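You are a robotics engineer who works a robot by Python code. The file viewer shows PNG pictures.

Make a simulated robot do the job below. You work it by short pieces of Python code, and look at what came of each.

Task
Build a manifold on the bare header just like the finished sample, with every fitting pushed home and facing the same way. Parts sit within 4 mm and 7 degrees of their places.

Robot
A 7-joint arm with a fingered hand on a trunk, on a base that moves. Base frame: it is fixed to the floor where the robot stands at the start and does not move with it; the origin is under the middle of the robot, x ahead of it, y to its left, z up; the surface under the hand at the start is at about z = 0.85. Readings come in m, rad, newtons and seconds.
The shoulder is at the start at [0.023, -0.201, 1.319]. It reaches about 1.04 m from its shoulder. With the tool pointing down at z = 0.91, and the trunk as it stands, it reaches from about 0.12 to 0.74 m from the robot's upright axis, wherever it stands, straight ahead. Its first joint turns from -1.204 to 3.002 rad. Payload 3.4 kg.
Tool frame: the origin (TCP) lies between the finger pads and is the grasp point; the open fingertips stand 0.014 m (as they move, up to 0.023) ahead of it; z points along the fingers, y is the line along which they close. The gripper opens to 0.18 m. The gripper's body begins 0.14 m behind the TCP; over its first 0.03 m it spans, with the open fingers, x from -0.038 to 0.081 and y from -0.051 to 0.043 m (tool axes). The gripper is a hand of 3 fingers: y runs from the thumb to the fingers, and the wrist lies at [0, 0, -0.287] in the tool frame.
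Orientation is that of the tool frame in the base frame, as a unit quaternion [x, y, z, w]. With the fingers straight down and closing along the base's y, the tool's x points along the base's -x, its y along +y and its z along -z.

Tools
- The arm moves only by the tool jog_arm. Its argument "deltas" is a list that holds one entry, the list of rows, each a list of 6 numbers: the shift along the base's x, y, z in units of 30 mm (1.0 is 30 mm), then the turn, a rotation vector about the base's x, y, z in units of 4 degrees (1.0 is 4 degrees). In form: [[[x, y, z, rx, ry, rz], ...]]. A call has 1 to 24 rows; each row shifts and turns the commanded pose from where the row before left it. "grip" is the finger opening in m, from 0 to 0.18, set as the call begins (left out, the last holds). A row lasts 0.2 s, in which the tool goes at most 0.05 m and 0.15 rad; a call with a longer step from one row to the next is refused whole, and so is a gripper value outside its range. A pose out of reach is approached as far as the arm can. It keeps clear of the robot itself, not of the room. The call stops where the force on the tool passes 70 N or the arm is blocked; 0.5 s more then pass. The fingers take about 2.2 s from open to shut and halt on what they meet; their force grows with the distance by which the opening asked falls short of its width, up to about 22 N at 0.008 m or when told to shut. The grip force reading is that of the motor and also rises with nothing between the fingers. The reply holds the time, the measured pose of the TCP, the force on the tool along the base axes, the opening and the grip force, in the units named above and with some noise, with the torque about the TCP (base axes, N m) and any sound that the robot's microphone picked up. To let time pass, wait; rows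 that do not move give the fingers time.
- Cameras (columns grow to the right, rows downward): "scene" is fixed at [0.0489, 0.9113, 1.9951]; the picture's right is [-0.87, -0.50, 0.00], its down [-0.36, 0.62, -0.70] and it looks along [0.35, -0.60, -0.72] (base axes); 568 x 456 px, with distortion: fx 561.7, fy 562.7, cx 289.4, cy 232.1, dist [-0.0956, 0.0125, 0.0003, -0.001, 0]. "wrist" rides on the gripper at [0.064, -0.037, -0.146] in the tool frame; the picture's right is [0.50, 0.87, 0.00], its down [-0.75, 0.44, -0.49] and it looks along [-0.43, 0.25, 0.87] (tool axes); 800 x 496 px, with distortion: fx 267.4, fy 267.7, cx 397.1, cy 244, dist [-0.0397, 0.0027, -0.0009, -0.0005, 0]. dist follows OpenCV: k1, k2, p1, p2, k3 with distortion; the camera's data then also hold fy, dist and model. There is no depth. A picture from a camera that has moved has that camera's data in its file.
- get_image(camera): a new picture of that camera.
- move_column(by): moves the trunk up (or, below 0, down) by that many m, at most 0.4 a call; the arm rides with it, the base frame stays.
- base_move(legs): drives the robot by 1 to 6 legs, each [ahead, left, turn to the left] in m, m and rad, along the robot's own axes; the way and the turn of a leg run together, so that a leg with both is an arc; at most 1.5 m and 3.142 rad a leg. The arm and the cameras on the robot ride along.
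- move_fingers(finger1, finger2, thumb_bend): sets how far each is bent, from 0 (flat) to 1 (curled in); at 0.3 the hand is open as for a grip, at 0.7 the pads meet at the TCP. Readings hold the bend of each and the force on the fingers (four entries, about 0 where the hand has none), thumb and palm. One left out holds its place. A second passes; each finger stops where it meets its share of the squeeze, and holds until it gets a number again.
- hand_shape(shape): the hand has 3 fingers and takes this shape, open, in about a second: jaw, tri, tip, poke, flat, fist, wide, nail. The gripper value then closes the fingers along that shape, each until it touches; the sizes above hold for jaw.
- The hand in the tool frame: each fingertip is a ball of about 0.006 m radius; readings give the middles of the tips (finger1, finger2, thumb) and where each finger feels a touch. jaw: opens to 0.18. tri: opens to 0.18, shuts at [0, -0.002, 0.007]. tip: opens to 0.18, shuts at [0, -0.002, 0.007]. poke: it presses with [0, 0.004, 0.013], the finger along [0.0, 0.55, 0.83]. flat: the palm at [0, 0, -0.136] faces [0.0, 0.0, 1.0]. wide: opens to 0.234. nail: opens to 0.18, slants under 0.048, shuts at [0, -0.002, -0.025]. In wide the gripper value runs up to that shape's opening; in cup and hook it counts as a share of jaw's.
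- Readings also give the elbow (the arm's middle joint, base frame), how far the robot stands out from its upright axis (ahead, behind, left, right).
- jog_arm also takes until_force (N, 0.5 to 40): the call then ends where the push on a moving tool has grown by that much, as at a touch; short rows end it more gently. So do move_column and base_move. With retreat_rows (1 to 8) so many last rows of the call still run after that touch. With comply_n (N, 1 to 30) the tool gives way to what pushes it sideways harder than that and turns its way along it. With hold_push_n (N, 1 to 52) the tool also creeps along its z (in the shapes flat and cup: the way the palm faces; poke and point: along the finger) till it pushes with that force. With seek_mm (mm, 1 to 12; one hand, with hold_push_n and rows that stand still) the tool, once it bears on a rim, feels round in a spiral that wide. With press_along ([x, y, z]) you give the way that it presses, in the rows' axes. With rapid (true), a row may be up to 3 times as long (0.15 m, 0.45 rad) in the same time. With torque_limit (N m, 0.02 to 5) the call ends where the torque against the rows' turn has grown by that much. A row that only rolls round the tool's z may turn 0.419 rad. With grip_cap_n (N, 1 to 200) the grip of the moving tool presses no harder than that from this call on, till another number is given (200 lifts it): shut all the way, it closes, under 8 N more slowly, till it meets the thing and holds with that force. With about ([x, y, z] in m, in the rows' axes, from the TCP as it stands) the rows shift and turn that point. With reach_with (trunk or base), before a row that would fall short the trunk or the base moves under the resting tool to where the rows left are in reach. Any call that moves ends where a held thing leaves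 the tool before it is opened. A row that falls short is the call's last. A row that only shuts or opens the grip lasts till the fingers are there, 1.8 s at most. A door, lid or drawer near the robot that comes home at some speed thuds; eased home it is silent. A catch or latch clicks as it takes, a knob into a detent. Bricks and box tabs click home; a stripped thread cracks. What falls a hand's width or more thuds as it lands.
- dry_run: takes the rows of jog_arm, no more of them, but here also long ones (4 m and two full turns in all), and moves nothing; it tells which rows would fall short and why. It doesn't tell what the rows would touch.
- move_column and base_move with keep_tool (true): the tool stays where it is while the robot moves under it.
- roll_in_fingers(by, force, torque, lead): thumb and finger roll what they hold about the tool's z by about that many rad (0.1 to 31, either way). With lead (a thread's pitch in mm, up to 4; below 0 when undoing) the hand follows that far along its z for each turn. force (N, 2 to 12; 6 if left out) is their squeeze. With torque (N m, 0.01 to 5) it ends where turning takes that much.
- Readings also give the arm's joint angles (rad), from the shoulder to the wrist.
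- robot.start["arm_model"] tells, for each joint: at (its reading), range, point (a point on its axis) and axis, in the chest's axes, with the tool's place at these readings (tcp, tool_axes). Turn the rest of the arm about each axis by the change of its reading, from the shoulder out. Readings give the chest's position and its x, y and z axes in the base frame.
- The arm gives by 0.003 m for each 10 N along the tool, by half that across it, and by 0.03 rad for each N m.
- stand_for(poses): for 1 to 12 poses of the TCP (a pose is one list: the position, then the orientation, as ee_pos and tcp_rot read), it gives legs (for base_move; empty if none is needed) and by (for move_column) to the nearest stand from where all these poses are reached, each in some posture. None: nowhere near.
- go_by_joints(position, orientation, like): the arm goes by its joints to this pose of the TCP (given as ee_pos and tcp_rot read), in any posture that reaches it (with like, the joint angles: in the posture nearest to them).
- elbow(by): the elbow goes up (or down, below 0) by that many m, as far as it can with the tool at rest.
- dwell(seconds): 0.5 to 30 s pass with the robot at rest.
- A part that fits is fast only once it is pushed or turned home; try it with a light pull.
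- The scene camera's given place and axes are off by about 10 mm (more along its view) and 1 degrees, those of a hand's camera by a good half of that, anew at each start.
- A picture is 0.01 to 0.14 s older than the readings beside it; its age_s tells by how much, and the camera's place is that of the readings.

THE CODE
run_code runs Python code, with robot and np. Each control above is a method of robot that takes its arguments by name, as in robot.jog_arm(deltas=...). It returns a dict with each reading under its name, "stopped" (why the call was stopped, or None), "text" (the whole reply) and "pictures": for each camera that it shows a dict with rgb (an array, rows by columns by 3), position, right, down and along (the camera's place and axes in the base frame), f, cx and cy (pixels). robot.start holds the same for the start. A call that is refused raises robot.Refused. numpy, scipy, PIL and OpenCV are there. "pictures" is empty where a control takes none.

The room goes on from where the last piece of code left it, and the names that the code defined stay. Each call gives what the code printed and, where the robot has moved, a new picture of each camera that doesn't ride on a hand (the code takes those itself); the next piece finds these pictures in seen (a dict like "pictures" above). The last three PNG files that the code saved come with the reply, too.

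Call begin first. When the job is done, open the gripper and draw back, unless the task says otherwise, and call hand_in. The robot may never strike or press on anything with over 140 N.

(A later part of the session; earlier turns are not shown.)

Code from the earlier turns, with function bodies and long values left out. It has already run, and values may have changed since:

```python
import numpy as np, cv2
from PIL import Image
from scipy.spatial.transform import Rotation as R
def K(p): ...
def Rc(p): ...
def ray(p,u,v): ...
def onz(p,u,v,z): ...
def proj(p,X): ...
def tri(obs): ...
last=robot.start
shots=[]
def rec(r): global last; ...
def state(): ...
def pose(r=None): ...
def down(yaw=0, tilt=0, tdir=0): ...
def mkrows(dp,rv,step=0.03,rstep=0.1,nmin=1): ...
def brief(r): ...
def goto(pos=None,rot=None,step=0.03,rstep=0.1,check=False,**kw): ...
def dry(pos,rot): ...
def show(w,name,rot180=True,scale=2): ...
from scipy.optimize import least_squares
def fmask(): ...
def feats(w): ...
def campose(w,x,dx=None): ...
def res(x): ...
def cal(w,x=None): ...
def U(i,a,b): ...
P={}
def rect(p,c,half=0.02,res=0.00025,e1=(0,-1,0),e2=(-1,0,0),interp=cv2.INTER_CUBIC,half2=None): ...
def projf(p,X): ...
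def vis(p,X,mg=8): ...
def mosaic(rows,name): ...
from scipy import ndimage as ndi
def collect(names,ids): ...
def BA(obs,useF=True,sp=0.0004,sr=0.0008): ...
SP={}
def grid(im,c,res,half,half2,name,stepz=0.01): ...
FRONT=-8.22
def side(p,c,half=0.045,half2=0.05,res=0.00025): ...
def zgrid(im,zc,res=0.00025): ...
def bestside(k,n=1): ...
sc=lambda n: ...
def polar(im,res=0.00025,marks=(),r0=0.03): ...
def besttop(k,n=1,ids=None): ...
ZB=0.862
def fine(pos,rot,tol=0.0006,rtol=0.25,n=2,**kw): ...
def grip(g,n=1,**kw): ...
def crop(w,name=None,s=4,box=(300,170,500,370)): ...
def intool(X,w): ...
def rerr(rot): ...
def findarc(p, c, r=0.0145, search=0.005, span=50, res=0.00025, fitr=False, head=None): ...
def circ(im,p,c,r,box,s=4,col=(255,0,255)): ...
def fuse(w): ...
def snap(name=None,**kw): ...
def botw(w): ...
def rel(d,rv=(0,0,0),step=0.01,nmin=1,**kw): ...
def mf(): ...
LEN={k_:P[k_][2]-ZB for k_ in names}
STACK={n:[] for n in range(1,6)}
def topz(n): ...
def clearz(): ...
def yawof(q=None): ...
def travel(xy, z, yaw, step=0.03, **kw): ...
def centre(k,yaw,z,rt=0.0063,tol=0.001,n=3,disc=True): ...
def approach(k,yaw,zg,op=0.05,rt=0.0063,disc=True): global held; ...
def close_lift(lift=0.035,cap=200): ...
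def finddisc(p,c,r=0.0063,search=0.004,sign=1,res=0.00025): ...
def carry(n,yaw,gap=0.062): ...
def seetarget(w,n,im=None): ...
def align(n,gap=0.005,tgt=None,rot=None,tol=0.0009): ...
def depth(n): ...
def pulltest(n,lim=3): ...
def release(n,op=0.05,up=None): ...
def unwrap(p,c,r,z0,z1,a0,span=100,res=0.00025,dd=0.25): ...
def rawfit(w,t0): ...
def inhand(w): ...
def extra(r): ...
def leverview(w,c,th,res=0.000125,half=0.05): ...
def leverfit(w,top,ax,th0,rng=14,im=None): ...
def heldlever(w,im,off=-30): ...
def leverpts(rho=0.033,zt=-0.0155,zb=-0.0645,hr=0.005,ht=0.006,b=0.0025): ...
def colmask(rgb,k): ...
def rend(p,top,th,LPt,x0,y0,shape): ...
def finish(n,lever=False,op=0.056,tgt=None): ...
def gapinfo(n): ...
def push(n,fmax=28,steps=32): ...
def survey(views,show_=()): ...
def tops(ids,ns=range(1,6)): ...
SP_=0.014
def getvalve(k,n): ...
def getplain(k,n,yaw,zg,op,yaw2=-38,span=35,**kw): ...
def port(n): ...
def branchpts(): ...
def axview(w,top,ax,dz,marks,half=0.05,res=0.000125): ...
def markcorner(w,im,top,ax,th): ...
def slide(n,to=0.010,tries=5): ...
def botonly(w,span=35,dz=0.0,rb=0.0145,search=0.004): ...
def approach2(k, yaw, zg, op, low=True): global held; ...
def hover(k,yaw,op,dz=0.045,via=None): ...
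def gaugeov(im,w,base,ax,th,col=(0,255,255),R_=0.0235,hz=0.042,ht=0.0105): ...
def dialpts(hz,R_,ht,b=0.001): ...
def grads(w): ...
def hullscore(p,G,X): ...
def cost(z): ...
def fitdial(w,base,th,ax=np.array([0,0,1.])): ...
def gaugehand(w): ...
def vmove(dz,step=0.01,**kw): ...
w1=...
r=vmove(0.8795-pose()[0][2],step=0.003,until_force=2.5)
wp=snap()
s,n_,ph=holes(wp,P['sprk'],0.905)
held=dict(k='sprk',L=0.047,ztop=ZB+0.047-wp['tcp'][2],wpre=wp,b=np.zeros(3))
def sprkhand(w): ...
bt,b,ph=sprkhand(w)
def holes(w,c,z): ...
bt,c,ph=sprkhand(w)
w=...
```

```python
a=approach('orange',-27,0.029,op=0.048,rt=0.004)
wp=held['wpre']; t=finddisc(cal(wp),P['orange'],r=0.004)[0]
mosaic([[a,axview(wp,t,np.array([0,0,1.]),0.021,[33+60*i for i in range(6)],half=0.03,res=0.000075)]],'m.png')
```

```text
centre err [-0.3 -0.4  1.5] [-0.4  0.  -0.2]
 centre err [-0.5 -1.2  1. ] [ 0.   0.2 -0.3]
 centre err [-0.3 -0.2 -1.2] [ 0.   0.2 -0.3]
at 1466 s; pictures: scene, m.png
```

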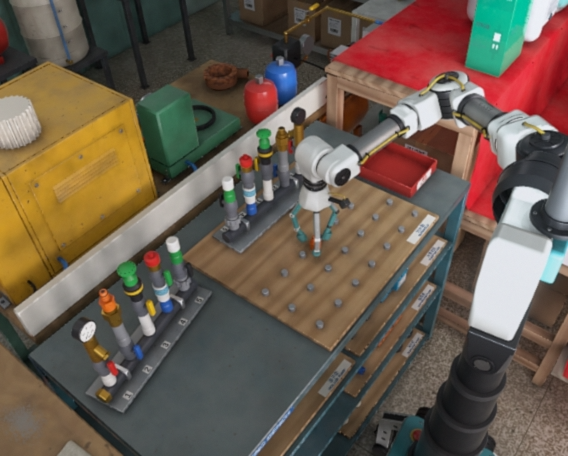

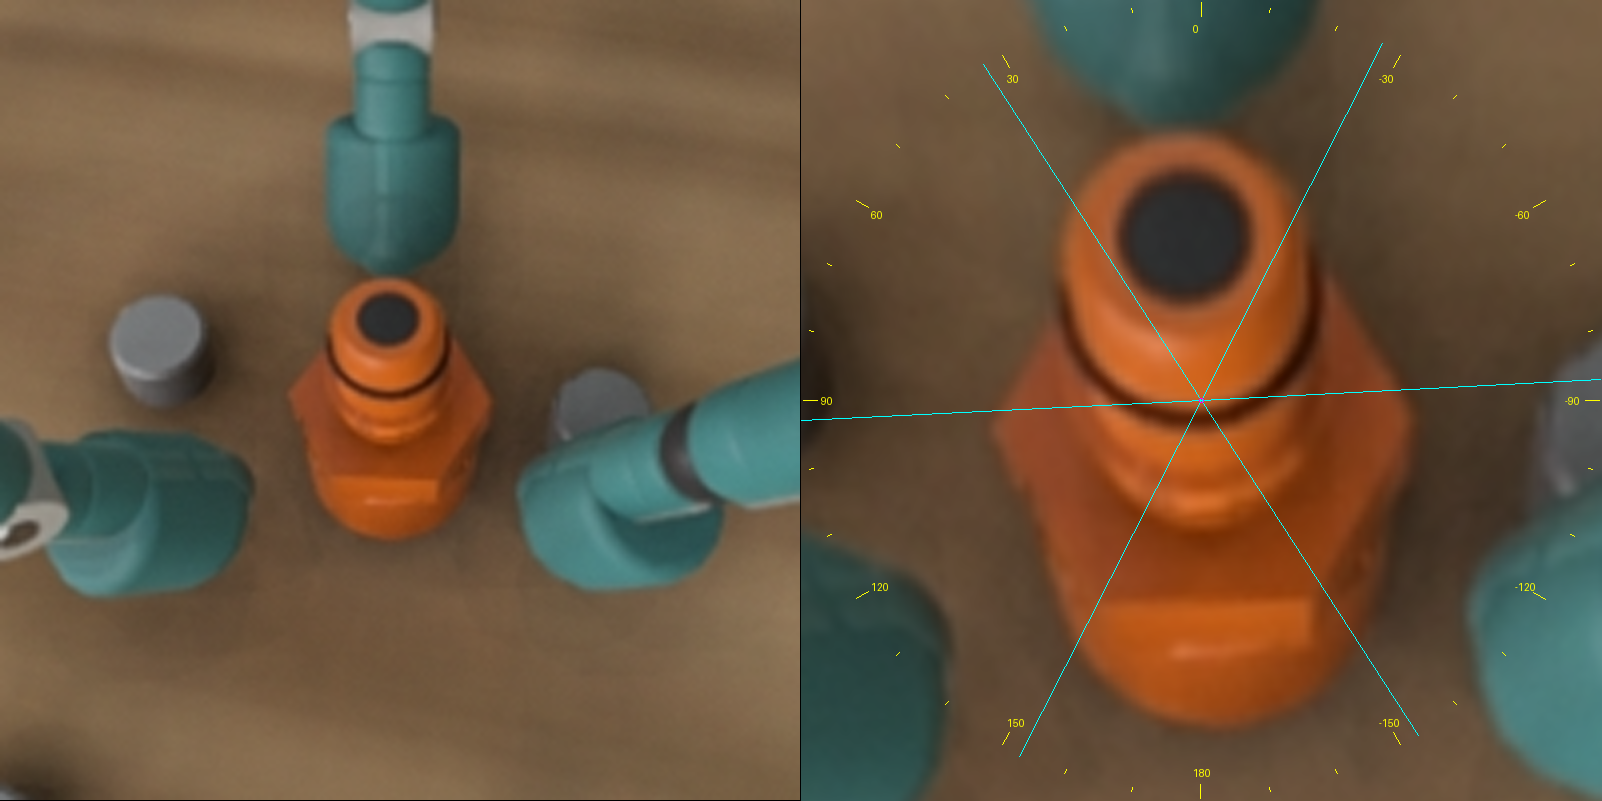

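```python
r=rel([0,0,-0.004],step=0.002,until_force=2.5)
wp=snap(); print(wp['tcp'],last['mean force'])
held=dict(k='orange',L=LEN['orange'],ztop=ZB+LEN['orange']-wp['tcp'][2],rt=0.004,wpre=wp,span=35)
y0=yawof(R.from_quat(wp['quat']))
w=close_lift(); b=inhand(w)
w=carry(2,y0+(FRONT+30-1.3)); c=inhand(w); f=seetarget(w,2,c); q=R.from_quat(w['quat'])
mosaic([[c,axview(w,w['tcp']+q.apply(held['t']),held['ax'],0.024,[FRONT+60*i for i in range(6)],half=0.03,res=0.000075)]],'m.png')
```

```text
[ 0.5605 -0.0269  0.887 ] [0.3, 0.34, -0.11]
closed t=1469.0 pos=[ 0.561  -0.0269  0.8879] F=[-0.3, 0.1, 1.6] T=[0.02, 0.0, -0.04] op=0.027 gf=15.4 stop=None [14.4, 14.5, 0.0, 0.0, 14.9, 0.0] {}
lift t=1470.8 pos=[ 0.5622 -0.0274  0.9071] F=[0.4, 0.2, -0.6] T=[0.01, 0.01, -0.02] op=0.0271 gf=15.3 stop=None {}
t=1472.4 pos=[ 0.5611 -0.0277  0.9226] F=[0.3, 0.0, -0.1] T=[0.01, 0.01, -0.02] op=0.0269 gf=15.4 stop=None [13.4, 13.9, 0.1, 0.0, 13.6, 0.1] [0.03, -0.15, 0.1] {}
bias [ 0.1899  0.0302 -0.0006]
top [ -0.6   0.6 -23.6] r 4.1 bot [-1.3  0.3 25. ] q [0.06 0.29 1.   0.28] tilt xy deg [-0.5  0.7]
top [ -0.9  -0.  -23.6] r 4.14 bot [ 3.2  1.8 25. ] q [0.05 0.47 0.76 0.27] tilt xy deg [ 4.7 -2.5]
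target (array([-0.9,  0.3,  0. ]), array([0.0063, 0.0002, 1.    , 0.3535]))
at 1480 s; pictures: scene, m.png
```

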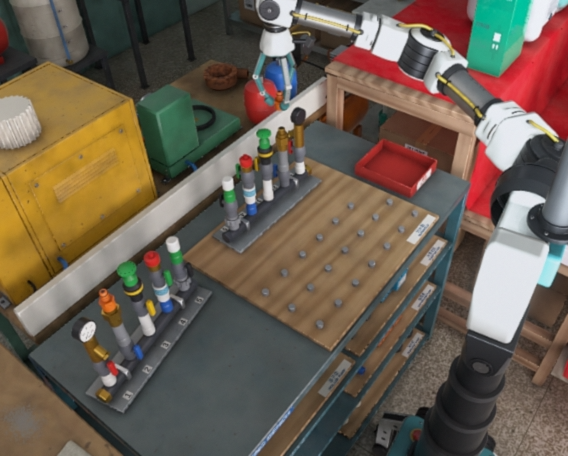

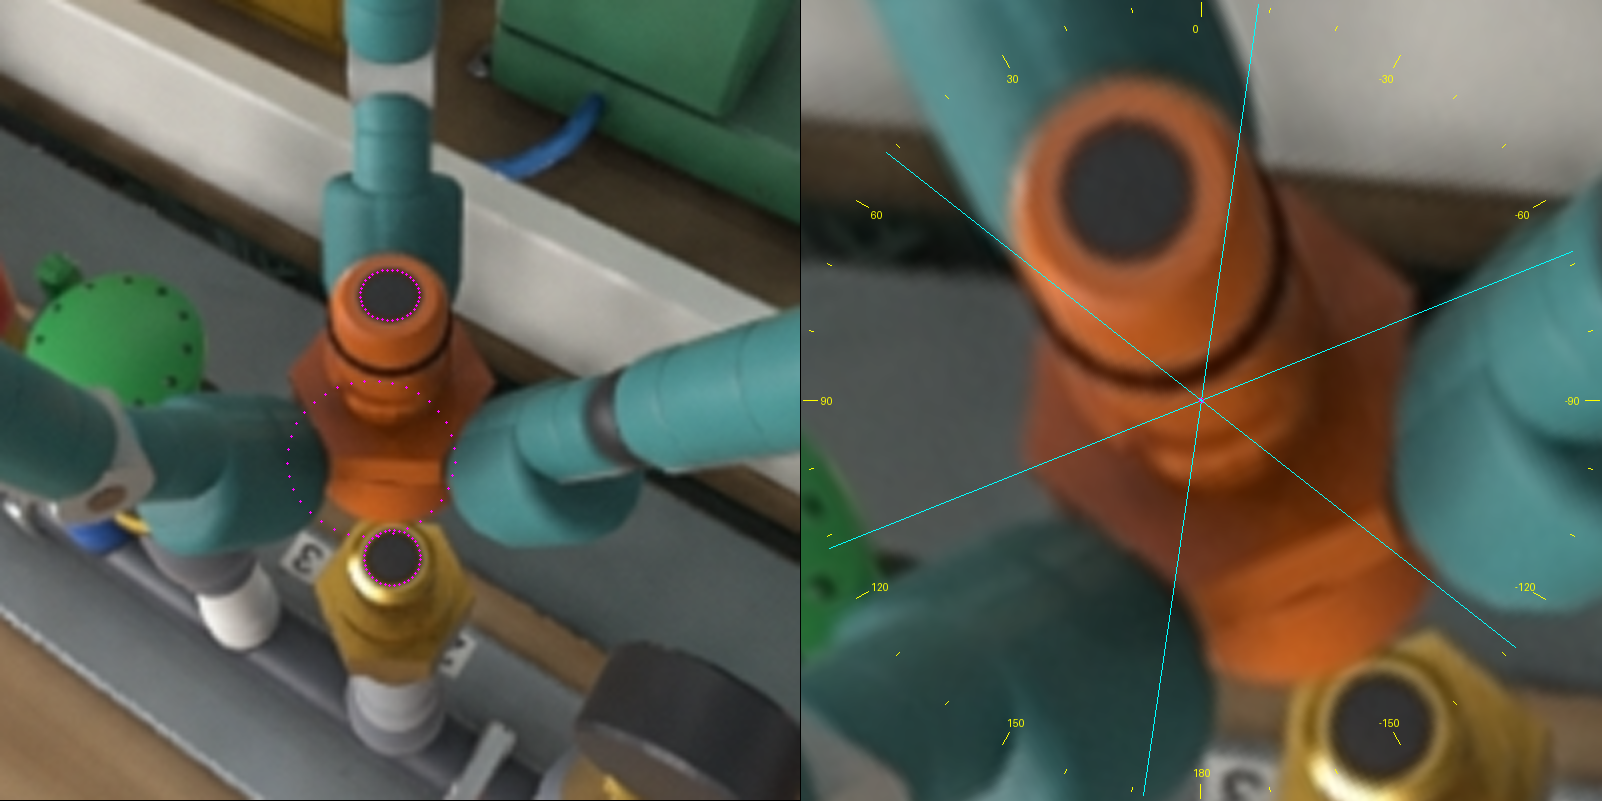

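```python
import inspect
print(state())
print(held)
print(STACK)
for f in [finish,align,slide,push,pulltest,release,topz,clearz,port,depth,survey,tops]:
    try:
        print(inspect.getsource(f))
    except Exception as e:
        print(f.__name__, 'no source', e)
```

```text
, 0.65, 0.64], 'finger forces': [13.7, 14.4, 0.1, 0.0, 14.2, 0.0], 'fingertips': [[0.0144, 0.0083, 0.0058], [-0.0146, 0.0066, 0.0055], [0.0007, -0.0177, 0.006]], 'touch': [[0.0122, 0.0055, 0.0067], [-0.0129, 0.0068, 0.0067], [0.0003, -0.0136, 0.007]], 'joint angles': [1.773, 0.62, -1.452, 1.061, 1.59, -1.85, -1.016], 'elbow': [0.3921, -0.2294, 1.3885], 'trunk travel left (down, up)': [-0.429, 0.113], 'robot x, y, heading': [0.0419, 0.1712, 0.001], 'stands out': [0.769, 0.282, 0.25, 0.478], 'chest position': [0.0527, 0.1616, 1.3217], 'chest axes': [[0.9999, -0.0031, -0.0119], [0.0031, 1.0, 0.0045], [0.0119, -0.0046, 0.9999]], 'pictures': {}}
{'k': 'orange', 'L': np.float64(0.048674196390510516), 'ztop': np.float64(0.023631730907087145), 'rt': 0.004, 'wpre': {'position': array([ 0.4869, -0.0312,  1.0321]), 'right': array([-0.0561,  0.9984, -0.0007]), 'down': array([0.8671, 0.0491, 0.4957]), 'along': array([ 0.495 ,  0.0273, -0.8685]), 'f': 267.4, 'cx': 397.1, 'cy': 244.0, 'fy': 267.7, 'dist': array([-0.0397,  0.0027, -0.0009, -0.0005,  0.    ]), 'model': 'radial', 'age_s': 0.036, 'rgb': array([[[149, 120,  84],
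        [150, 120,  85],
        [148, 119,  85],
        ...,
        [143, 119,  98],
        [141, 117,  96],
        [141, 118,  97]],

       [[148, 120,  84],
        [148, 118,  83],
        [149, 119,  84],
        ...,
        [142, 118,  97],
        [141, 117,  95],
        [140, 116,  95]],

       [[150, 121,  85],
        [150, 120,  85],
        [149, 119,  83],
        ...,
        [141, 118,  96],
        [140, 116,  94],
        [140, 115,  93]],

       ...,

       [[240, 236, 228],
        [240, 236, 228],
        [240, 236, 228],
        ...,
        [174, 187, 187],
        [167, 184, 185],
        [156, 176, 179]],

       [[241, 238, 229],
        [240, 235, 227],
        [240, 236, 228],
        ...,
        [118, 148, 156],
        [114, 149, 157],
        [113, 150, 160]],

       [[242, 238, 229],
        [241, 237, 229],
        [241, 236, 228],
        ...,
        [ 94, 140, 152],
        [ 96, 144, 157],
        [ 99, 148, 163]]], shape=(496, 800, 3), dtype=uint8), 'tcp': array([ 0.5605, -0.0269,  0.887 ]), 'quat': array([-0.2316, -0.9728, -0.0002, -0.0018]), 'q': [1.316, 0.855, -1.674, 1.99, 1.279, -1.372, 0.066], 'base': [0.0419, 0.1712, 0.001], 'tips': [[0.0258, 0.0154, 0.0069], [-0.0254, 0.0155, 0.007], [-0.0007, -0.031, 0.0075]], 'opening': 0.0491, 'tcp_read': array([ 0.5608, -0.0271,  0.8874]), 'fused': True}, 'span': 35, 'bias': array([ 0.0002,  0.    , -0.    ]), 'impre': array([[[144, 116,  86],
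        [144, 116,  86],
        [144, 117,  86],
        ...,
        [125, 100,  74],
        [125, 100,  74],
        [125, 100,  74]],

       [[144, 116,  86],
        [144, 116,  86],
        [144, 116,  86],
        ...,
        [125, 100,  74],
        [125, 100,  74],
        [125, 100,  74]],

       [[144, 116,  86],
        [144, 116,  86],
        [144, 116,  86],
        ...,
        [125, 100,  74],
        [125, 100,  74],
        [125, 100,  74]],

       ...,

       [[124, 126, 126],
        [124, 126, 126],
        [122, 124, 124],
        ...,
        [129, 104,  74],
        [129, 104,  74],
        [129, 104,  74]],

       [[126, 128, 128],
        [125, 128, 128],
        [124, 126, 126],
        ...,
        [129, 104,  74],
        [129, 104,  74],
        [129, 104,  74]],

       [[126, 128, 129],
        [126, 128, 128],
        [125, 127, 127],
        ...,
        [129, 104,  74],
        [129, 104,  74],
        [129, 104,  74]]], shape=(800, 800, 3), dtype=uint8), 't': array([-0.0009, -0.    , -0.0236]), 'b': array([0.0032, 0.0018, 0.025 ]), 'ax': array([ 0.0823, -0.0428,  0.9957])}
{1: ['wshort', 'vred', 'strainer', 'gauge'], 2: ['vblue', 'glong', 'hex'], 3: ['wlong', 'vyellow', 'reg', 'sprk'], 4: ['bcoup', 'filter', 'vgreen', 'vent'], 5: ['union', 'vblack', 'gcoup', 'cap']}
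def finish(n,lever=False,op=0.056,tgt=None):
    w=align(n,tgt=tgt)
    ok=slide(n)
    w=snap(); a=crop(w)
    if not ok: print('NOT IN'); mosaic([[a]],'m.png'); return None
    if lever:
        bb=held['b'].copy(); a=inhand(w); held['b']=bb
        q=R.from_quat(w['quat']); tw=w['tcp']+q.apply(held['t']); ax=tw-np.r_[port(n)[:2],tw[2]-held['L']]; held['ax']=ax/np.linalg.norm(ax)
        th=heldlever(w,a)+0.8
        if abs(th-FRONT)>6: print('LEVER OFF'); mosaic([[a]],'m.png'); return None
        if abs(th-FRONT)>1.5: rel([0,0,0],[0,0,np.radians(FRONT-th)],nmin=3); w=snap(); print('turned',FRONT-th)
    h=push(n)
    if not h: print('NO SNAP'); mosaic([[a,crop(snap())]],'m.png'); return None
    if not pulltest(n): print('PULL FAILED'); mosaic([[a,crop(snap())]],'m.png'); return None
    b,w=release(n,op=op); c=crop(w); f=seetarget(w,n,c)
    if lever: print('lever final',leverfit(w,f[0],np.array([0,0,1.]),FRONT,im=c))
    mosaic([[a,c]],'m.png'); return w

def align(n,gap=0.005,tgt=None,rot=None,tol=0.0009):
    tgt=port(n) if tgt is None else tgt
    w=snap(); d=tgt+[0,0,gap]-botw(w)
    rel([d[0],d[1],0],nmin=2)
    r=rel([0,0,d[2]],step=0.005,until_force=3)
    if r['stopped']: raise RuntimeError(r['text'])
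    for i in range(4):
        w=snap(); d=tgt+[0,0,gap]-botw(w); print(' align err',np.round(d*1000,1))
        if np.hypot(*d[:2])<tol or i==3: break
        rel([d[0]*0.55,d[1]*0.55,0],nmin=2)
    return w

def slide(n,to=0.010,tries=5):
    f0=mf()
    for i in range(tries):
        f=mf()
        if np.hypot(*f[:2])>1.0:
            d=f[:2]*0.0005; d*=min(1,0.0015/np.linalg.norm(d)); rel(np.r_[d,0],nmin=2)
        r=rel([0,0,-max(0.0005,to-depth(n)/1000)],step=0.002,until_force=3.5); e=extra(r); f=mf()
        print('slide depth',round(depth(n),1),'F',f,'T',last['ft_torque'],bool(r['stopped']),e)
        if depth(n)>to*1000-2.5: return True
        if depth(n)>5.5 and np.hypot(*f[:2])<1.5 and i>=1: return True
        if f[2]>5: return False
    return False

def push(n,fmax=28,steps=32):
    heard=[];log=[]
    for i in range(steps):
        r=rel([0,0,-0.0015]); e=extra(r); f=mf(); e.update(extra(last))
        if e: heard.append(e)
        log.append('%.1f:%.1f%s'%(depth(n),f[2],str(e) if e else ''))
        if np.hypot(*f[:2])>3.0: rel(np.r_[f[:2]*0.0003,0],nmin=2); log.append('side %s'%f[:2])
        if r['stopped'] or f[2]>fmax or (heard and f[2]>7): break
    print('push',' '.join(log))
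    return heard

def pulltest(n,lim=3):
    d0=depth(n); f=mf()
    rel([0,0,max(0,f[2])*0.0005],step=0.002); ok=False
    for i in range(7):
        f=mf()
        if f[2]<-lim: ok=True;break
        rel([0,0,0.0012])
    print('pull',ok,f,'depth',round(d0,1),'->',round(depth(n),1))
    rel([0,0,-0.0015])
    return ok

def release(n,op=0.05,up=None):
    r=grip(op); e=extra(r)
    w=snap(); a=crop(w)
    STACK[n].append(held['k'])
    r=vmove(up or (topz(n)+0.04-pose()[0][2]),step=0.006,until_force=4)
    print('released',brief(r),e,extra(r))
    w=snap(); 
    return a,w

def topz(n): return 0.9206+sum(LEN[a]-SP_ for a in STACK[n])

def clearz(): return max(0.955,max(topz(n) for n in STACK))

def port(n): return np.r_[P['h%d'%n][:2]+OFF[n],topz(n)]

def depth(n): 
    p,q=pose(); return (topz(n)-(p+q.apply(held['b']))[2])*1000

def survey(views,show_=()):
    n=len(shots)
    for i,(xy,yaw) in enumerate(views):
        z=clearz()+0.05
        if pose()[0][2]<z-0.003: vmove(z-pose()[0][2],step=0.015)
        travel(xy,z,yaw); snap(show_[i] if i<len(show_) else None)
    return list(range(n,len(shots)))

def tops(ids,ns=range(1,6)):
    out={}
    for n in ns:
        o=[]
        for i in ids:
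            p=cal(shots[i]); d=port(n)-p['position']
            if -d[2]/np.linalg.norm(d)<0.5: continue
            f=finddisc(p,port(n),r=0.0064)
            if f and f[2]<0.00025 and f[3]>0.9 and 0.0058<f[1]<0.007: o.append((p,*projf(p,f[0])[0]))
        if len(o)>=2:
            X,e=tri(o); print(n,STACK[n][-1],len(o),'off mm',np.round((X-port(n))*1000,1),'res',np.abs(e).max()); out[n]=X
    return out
at 1481 s; pictures: scene
```

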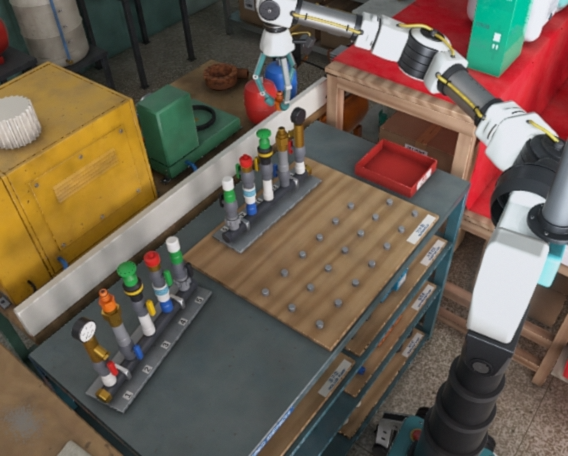

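```python
held['b']=np.array([-0.0011,0.0001,0.025])
print(pose()[0], port(2))
w=finish(2,op=0.042)
```

```text
[ 0.7471 -0.1788  1.195 ] [ 0.7465 -0.1786  1.1064]
 align err [ 2.2 -0.1 -0.4]
 align err [ 0.6  0.5 -0.5]
slide depth 6.3 F [ 0.33  0.6  -0.39] T [0.0, -0.04, -0.02] True {}
slide depth 6.7 F [-0.28 -0.22  1.47] T [0.02, 0.0, -0.02] True {}
push 6.8:2.8 7.0:5.0 8.6:3.7 9.1:5.0 8.8:6.5 9.7:9.1 10.0:9.3 11.6:11.8 11.9:12.7 11.8:14.2 11.5:15.7 16.6:13.1{'heard': 'snap'}
pull True [-0.38 -0.51 -3.02] depth 16.6 -> 15.0
released t=1515.9 pos=[ 0.7459 -0.1795  1.1814] F=[-0.1, 0.2, 0.0] T=[0.02, 0.01, -0.02] op=0.0411 gf=0.0 stop=None {} {}
target (array([-2.6, -4. ,  0. ]), array([0.0066, 0.0007, 0.75  , 0.0991]))
at 1516 s; pictures: scene, m.png
```

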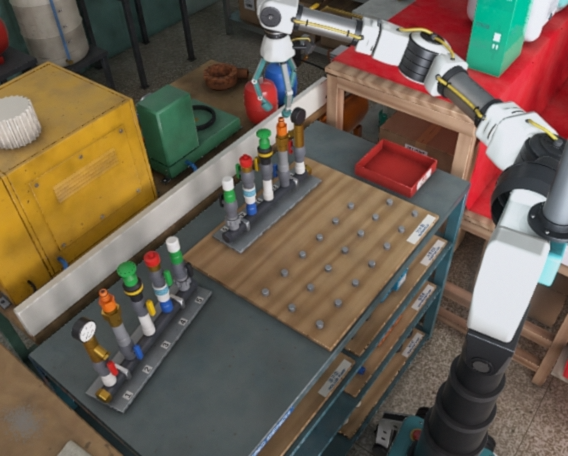

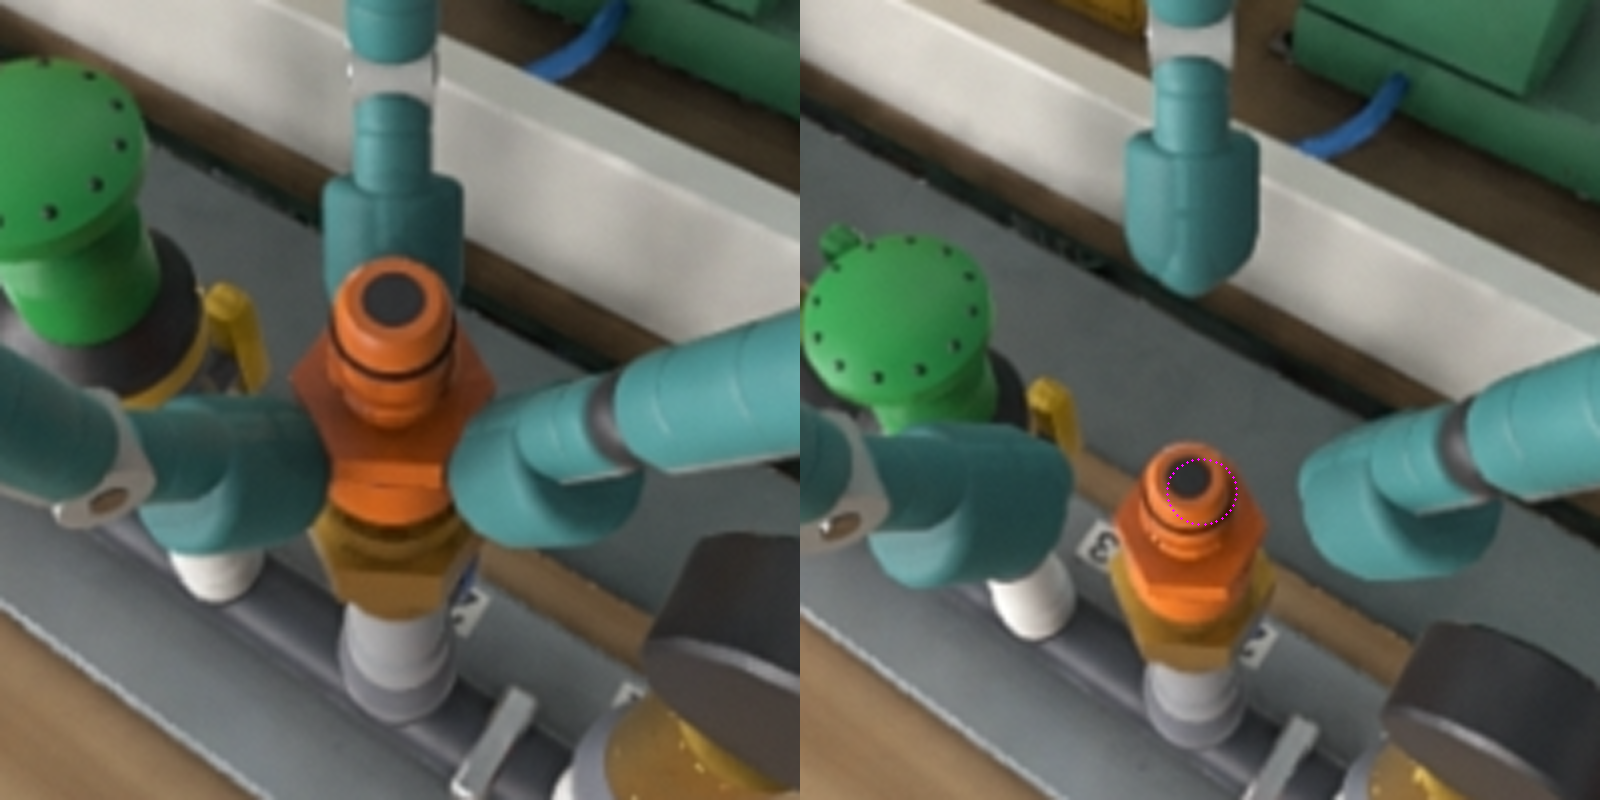

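```python
print(clearz(), pose()[0], len(shots))
print({k:np.round(v,4).tolist() for k,v in P.items()})
print(LEN,SP_)
```

```text
1.1410571838466397 [ 0.7459 -0.1796  1.1815] 295
{'wlong': [0.6398, 0.1208, 0.9505], 'union': [0.6358, 0.0184, 0.9226], 'filter': [0.648, -0.1322, 0.9317], 'gcoup': [0.6263, -0.2312, 0.9187], 'wshort': [0.7258, -0.3609, 0.9188], 'vgreen': [0.6289, -0.3374, 0.9318], 'vyellow': [0.5556, -0.1447, 0.9318], 'vblack': [0.5283, -0.2571, 0.9318], 'orange': [0.5604, -0.0284, 0.9107], 'vent': [0.5597, 0.0688, 0.9075], 'glong': [0.4621, 0.0073, 0.9507], 'vblue': [0.3509, -0.0108, 0.9316], 'vred': [0.3531, -0.249, 0.9318], 'bcoup': [0.3806, 0.2255, 0.9185], 'hex': [0.6132, -0.1816, 0.9316], 'strainer': [0.4522, 0.1689, 0.9315], 'reg': [0.6577, 0.1828, 0.9317], 'cap': [0.7375, 0.1678, 0.8895], 'sprk': [0.4332, -0.2745, 0.908], 'h5': [0.7774, 0.044, 0.9206], 'h4': [0.7667, -0.0303, 0.9206], 'h3': [0.756, -0.1045, 0.9206], 'h2': [0.7453, -0.1787, 0.9206], 'h1': [0.7346, -0.253, 0.9206], 'peg': [0.4825, -0.0542, 0.8699], 'gauge': [0.411, -0.197, 0.93]}
{'wlong': np.float64(0.08854836805264765), 'union': np.float64(0.06063390524958712), 'filter': np.float64(0.0697033705432516), 'gcoup': np.float64(0.05674473738365948), 'wshort': np.float64(0.05677090527754758), 'vgreen': np.float64(0.06979157991405116), 'vyellow': np.float64(0.06975081008867545), 'vblack': np.float64(0.06976912370124233), 'glong': np.float64(0.0886905879952461), 'vblue': np.float64(0.06956034337452233), 'vred': np.float64(0.06981427417445296), 'bcoup': np.float64(0.056505774322857416), 'hex': np.float64(0.06953205608636082), 'strainer': np.float64(0.06949110265045566), 'orange': np.float64(0.048674196390510516), 'reg': 0.0697, 'cap': 0.0275, 'vent': 0.0455, 'sprk': 0.047, 'gauge': 0.068} 0.014
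at 1516 s; pictures: none, as the robot has not moved
```

```python
vmove(0.03,step=0.01)
travel((0.58,-0.09),1.21,-38)
print(dry((0.60,-0.09,1.03),down(-38,30,-8)))
goto((0.58,-0.09,1.15),down(-38,30,-8))
goto((0.60,-0.09,1.03),down(-38,30,-8),step=0.015)
w=snap('a.png'); print(len(shots)-1, brief(last))
```

```text
every row is in reach
fingertips at the last pose, as now bent (base frame): [[0.595, -0.066, 1.018], [0.627, -0.094, 1.04], [0.589, -0.112, 1.018]]
295 t=1524.3 pos=[ 0.6009 -0.0872  1.0284] F=[0.4, 0.1, 0.2] T=[0.01, -0.03, 0.0] op=0.0411 gf=0.0 stop=None
at 1524 s; pictures: scene, a.png
```

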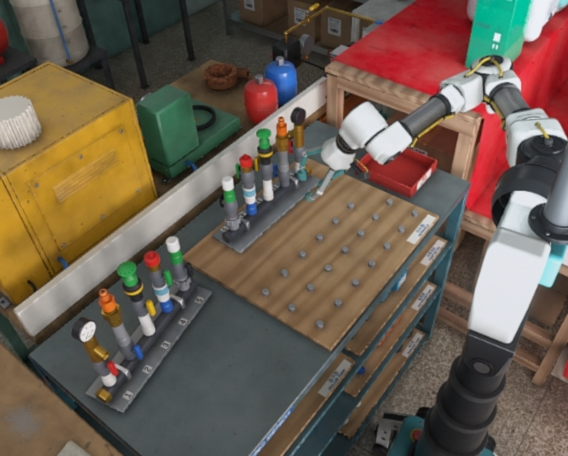

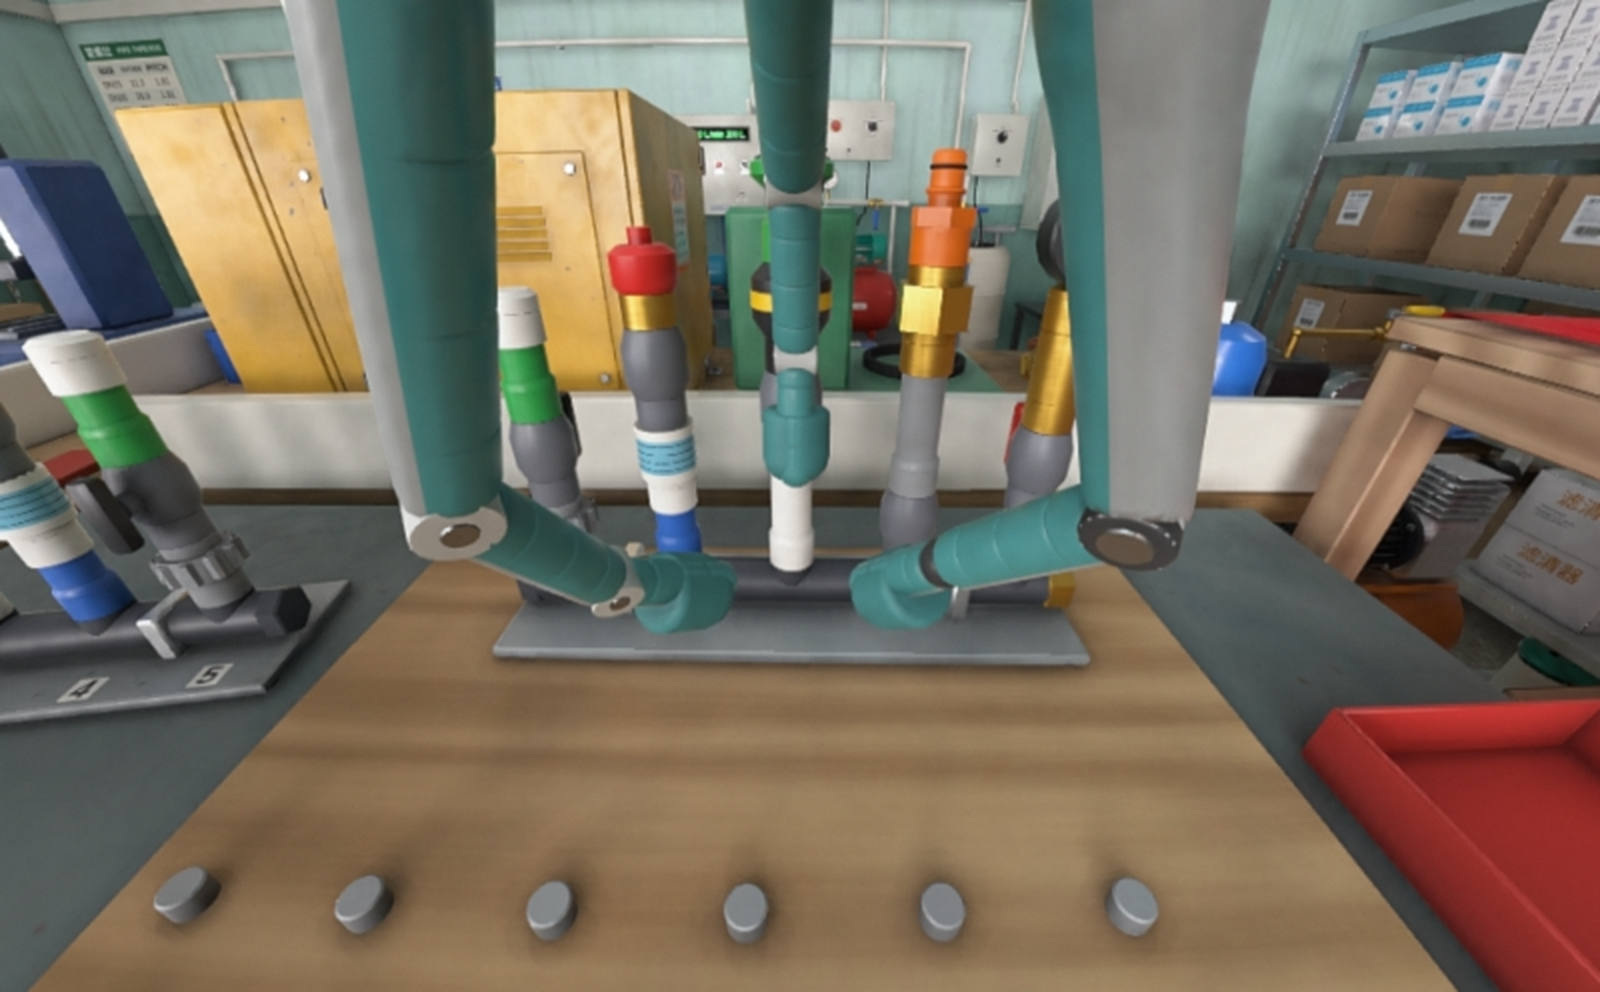

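```python
goto((0.55,-0.085,1.03),down(-38,30,-8),step=0.015)
r=grip(0.18); print(brief(r))
print(dry((0.58,-0.09,1.01),down(-38,30,-8)))
goto((0.58,-0.09,1.01),down(-38,30,-8),step=0.01,until_force=4)
w=snap('a.png'); print(len(shots)-1, brief(last))
```

```text
t=1527.4 pos=[ 0.551  -0.0854  1.033 ] F=[0.0, -0.5, 0.2] T=[-0.02, 0.01, -0.04] op=0.1796 gf=0.1 stop=None
every row is in reach
fingertips at the last pose, as now bent (base frame): [[0.553, -0.003, 0.978], [0.666, -0.104, 1.05], [0.53, -0.169, 0.978]]
296 t=1530.0 pos=[ 0.5787 -0.0917  1.0072] F=[1.0, 0.0, -0.5] T=[0.02, 0.03, 0.03] op=0.1796 gf=0.0 stop=None
at 1530 s; pictures: scene, a.png
```

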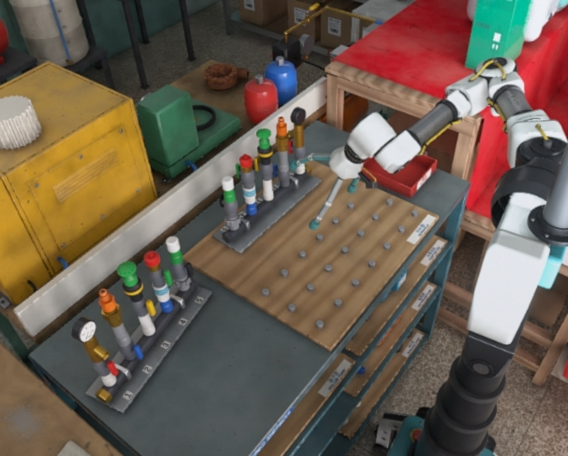

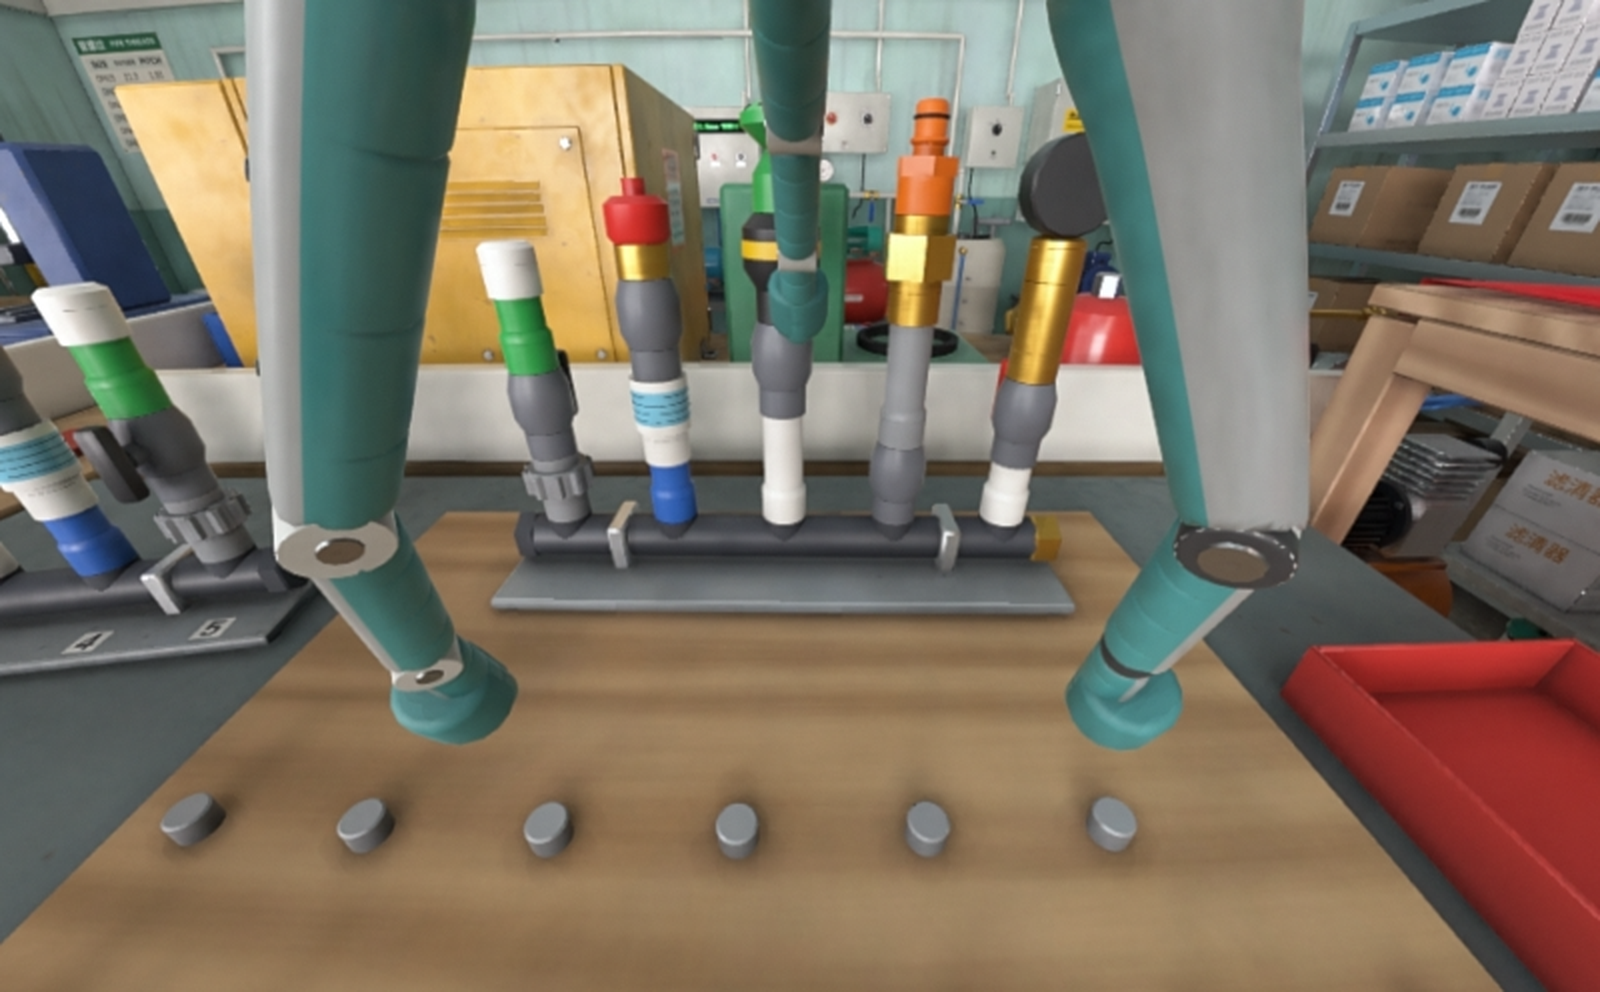

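```python
goto((0.575,-0.125,1.01),down(-38,30,-8),step=0.01,until_force=4)
w=snap(); iA=296; iB=len(shots)-1
ims=[]
for n,i in [(1,iB),(2,iA),(3,iB),(4,iA),(5,iA)]:
    p=cal(shots[i]); c=np.r_[port(n)[:2],1.02]
    ims.append(zgrid(side(p,c,half=0.035,half2=0.135,res=0.0003),1.02,res=0.0003))
mine=np.hstack(ims); Image.fromarray(mine).save('mine.png')
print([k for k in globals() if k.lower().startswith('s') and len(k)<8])
```

```text
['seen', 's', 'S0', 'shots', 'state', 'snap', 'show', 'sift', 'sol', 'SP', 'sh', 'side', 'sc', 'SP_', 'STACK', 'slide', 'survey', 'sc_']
at 1532 s; pictures: scene, mine.png
```

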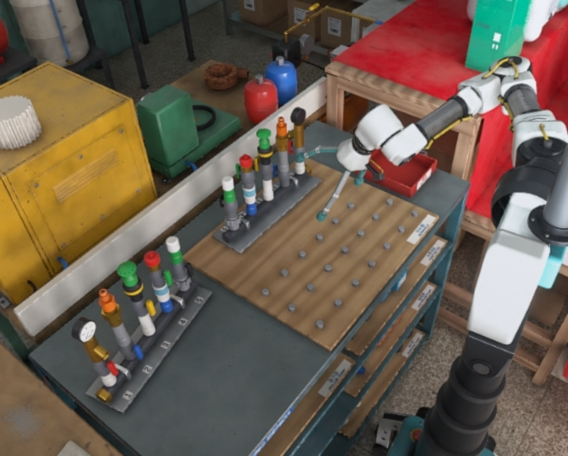

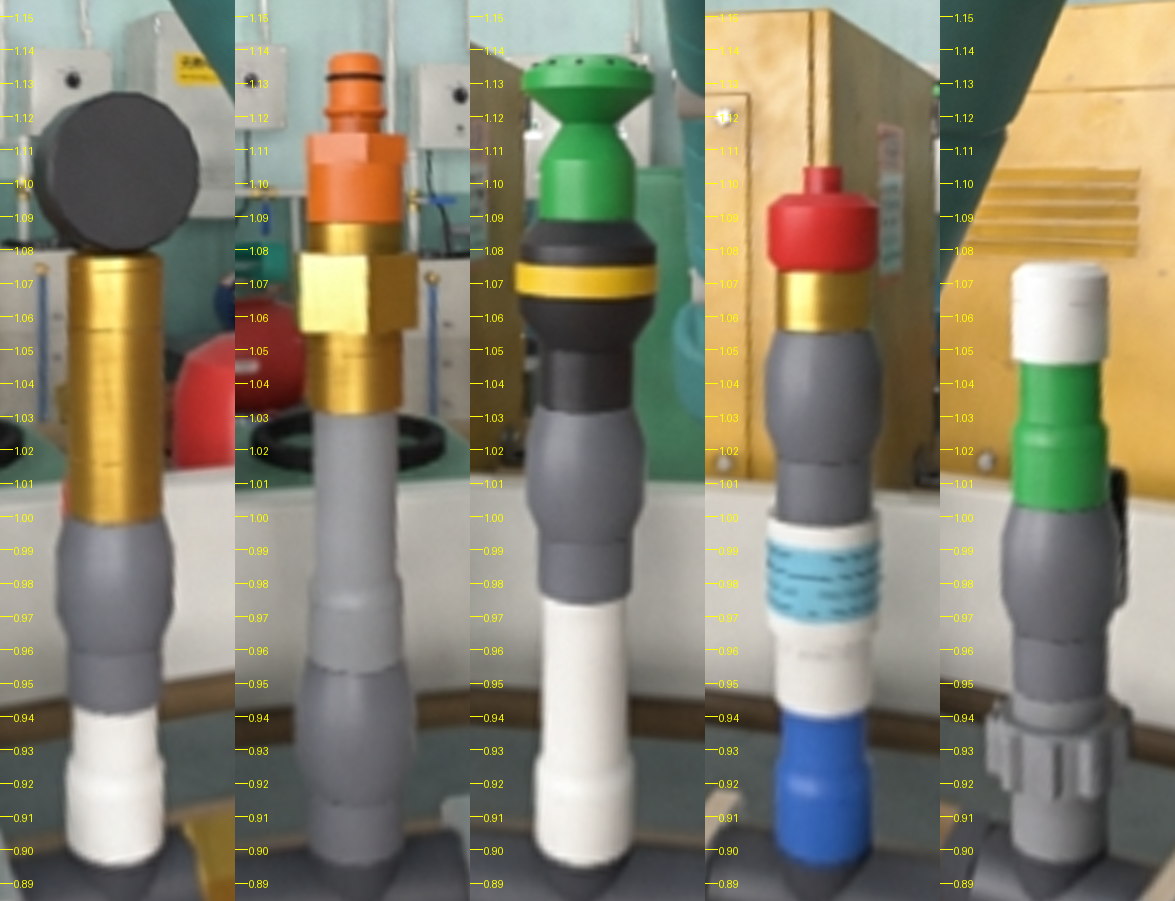

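```python
print(SP if not isinstance(SP,float) else '')
goto((0.53,-0.1,1.04),down(-38,30,-8),step=0.02)
print(dry((0.53,0.42,1.04),down(-30,30,0)))
goto((0.53,0.42,1.04),down(-30,30,0),step=0.025)
goto((0.575,0.44,1.0),down(-30,30,0),step=0.01,until_force=4)
w=snap('a.png'); iC=len(shots)-1
goto((0.575,0.405,1.0),down(-30,30,0),step=0.01,until_force=4)
w=snap(); iD=len(shots)-1
print(brief(last))
```

```text
{'c5front': array([0.7263, 0.2335, 0.8557]), 'c1front': array([0.7027, 0.6115, 0.8539]), 'n5': array([0.7365, 0.2728, 0.8592]), 'n3': array([0.7274, 0.423 , 0.8582]), 'n1': array([0.7176, 0.5734, 0.8578]), 'cap': array([0.7768, 0.2755, 1.0632]), 'vent': array([0.7724, 0.3502, 1.091 ]), 'sprk': array([0.7711, 0.4254, 1.1208]), 'orange': array([0.7594, 0.4982, 1.1261]), 'gaugeface': array([0.7477, 0.5745, 1.0907])}
goto off by [ 0.0067 -0.002  -0.0044] 0.4664023730692571
would fall short: row 1 (row 1: joint 4, 6 at its end (1 is at the shoulder); short by 0.066 m and 0.017 rad; another posture of the arm reaches the last pose; with reach_with the robot looks for a place from which the rows are in reach)
fingertips at the last pose, as now bent (base frame): [[0.492, 0.503, 1.01], [0.618, 0.418, 1.082], [0.492, 0.335, 1.01]]
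goto off by [ 0.0071 -0.5111 -0.0036] 8.058930547208204
t=1562.6 pos=[0.5747 0.4037 0.9995] F=[-0.5, -0.4, 0.0] T=[-0.01, -0.01, 0.02] op=0.1796 gf=0.1 stop=None
at 1563 s; pictures: scene, a.png
```

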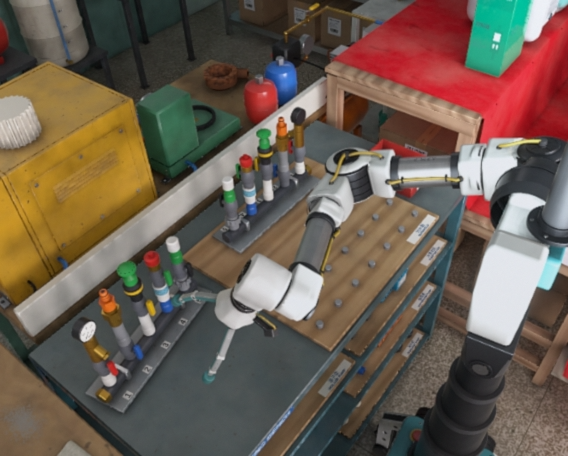

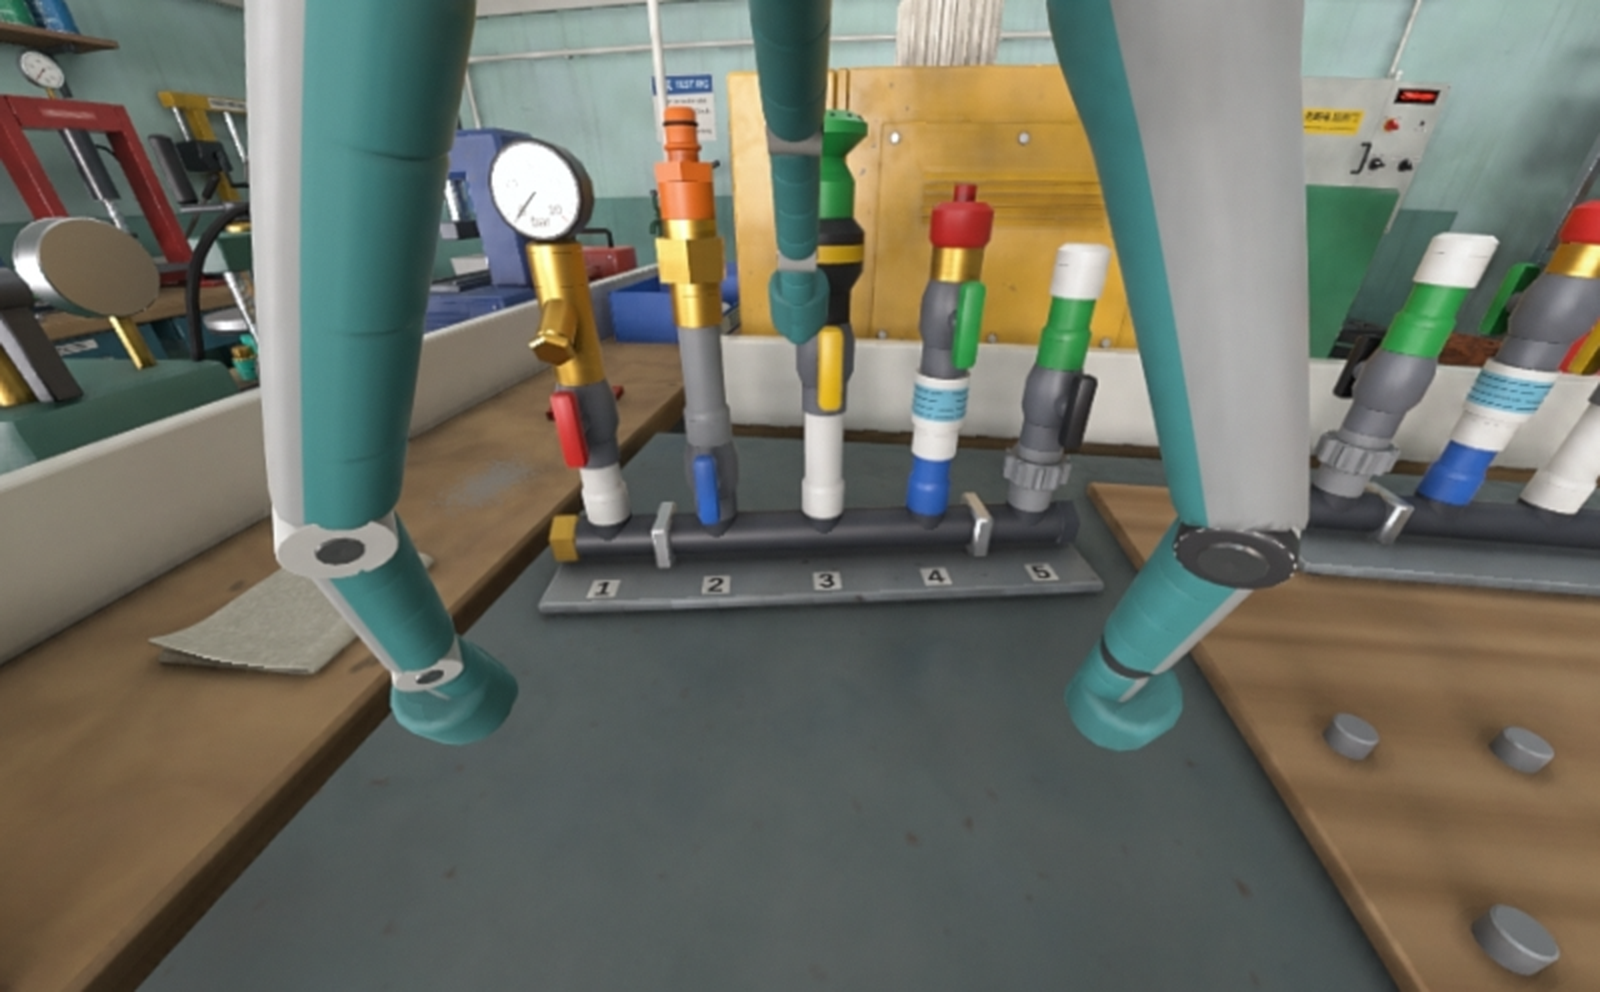

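```python
d=np.array([SP['n1'][0]-SP['n5'][0],SP['n1'][1]-SP['n5'][1]]); d/=np.linalg.norm(d)
s5=SP['cap'][:2]
ims=[]
for n,i in [(1,iC),(2,iC),(3,iC),(4,iD),(5,iD)]:
    if n==3: i=iC
    p=cal(shots[i]); c=np.r_[s5+d*0.075*(5-n),1.008]
    ims.append(zgrid(side(p,c,half=0.035,half2=0.135,res=0.0003),1.008,res=0.0003))
samp=np.hstack(ims); Image.fromarray(samp).save('samp.png')
w=mine.shape[1]//5
both=np.hstack([np.hstack([mine[:,k*w+30:(k+1)*w-30],samp[:,k*w+30:(k+1)*w-30]]) for k in range(5)])
Image.fromarray(both).save('both.png'); print(both.shape)
```

```text
(901, 1750, 3)
at 1563 s; pictures: samp.png, both.png
```

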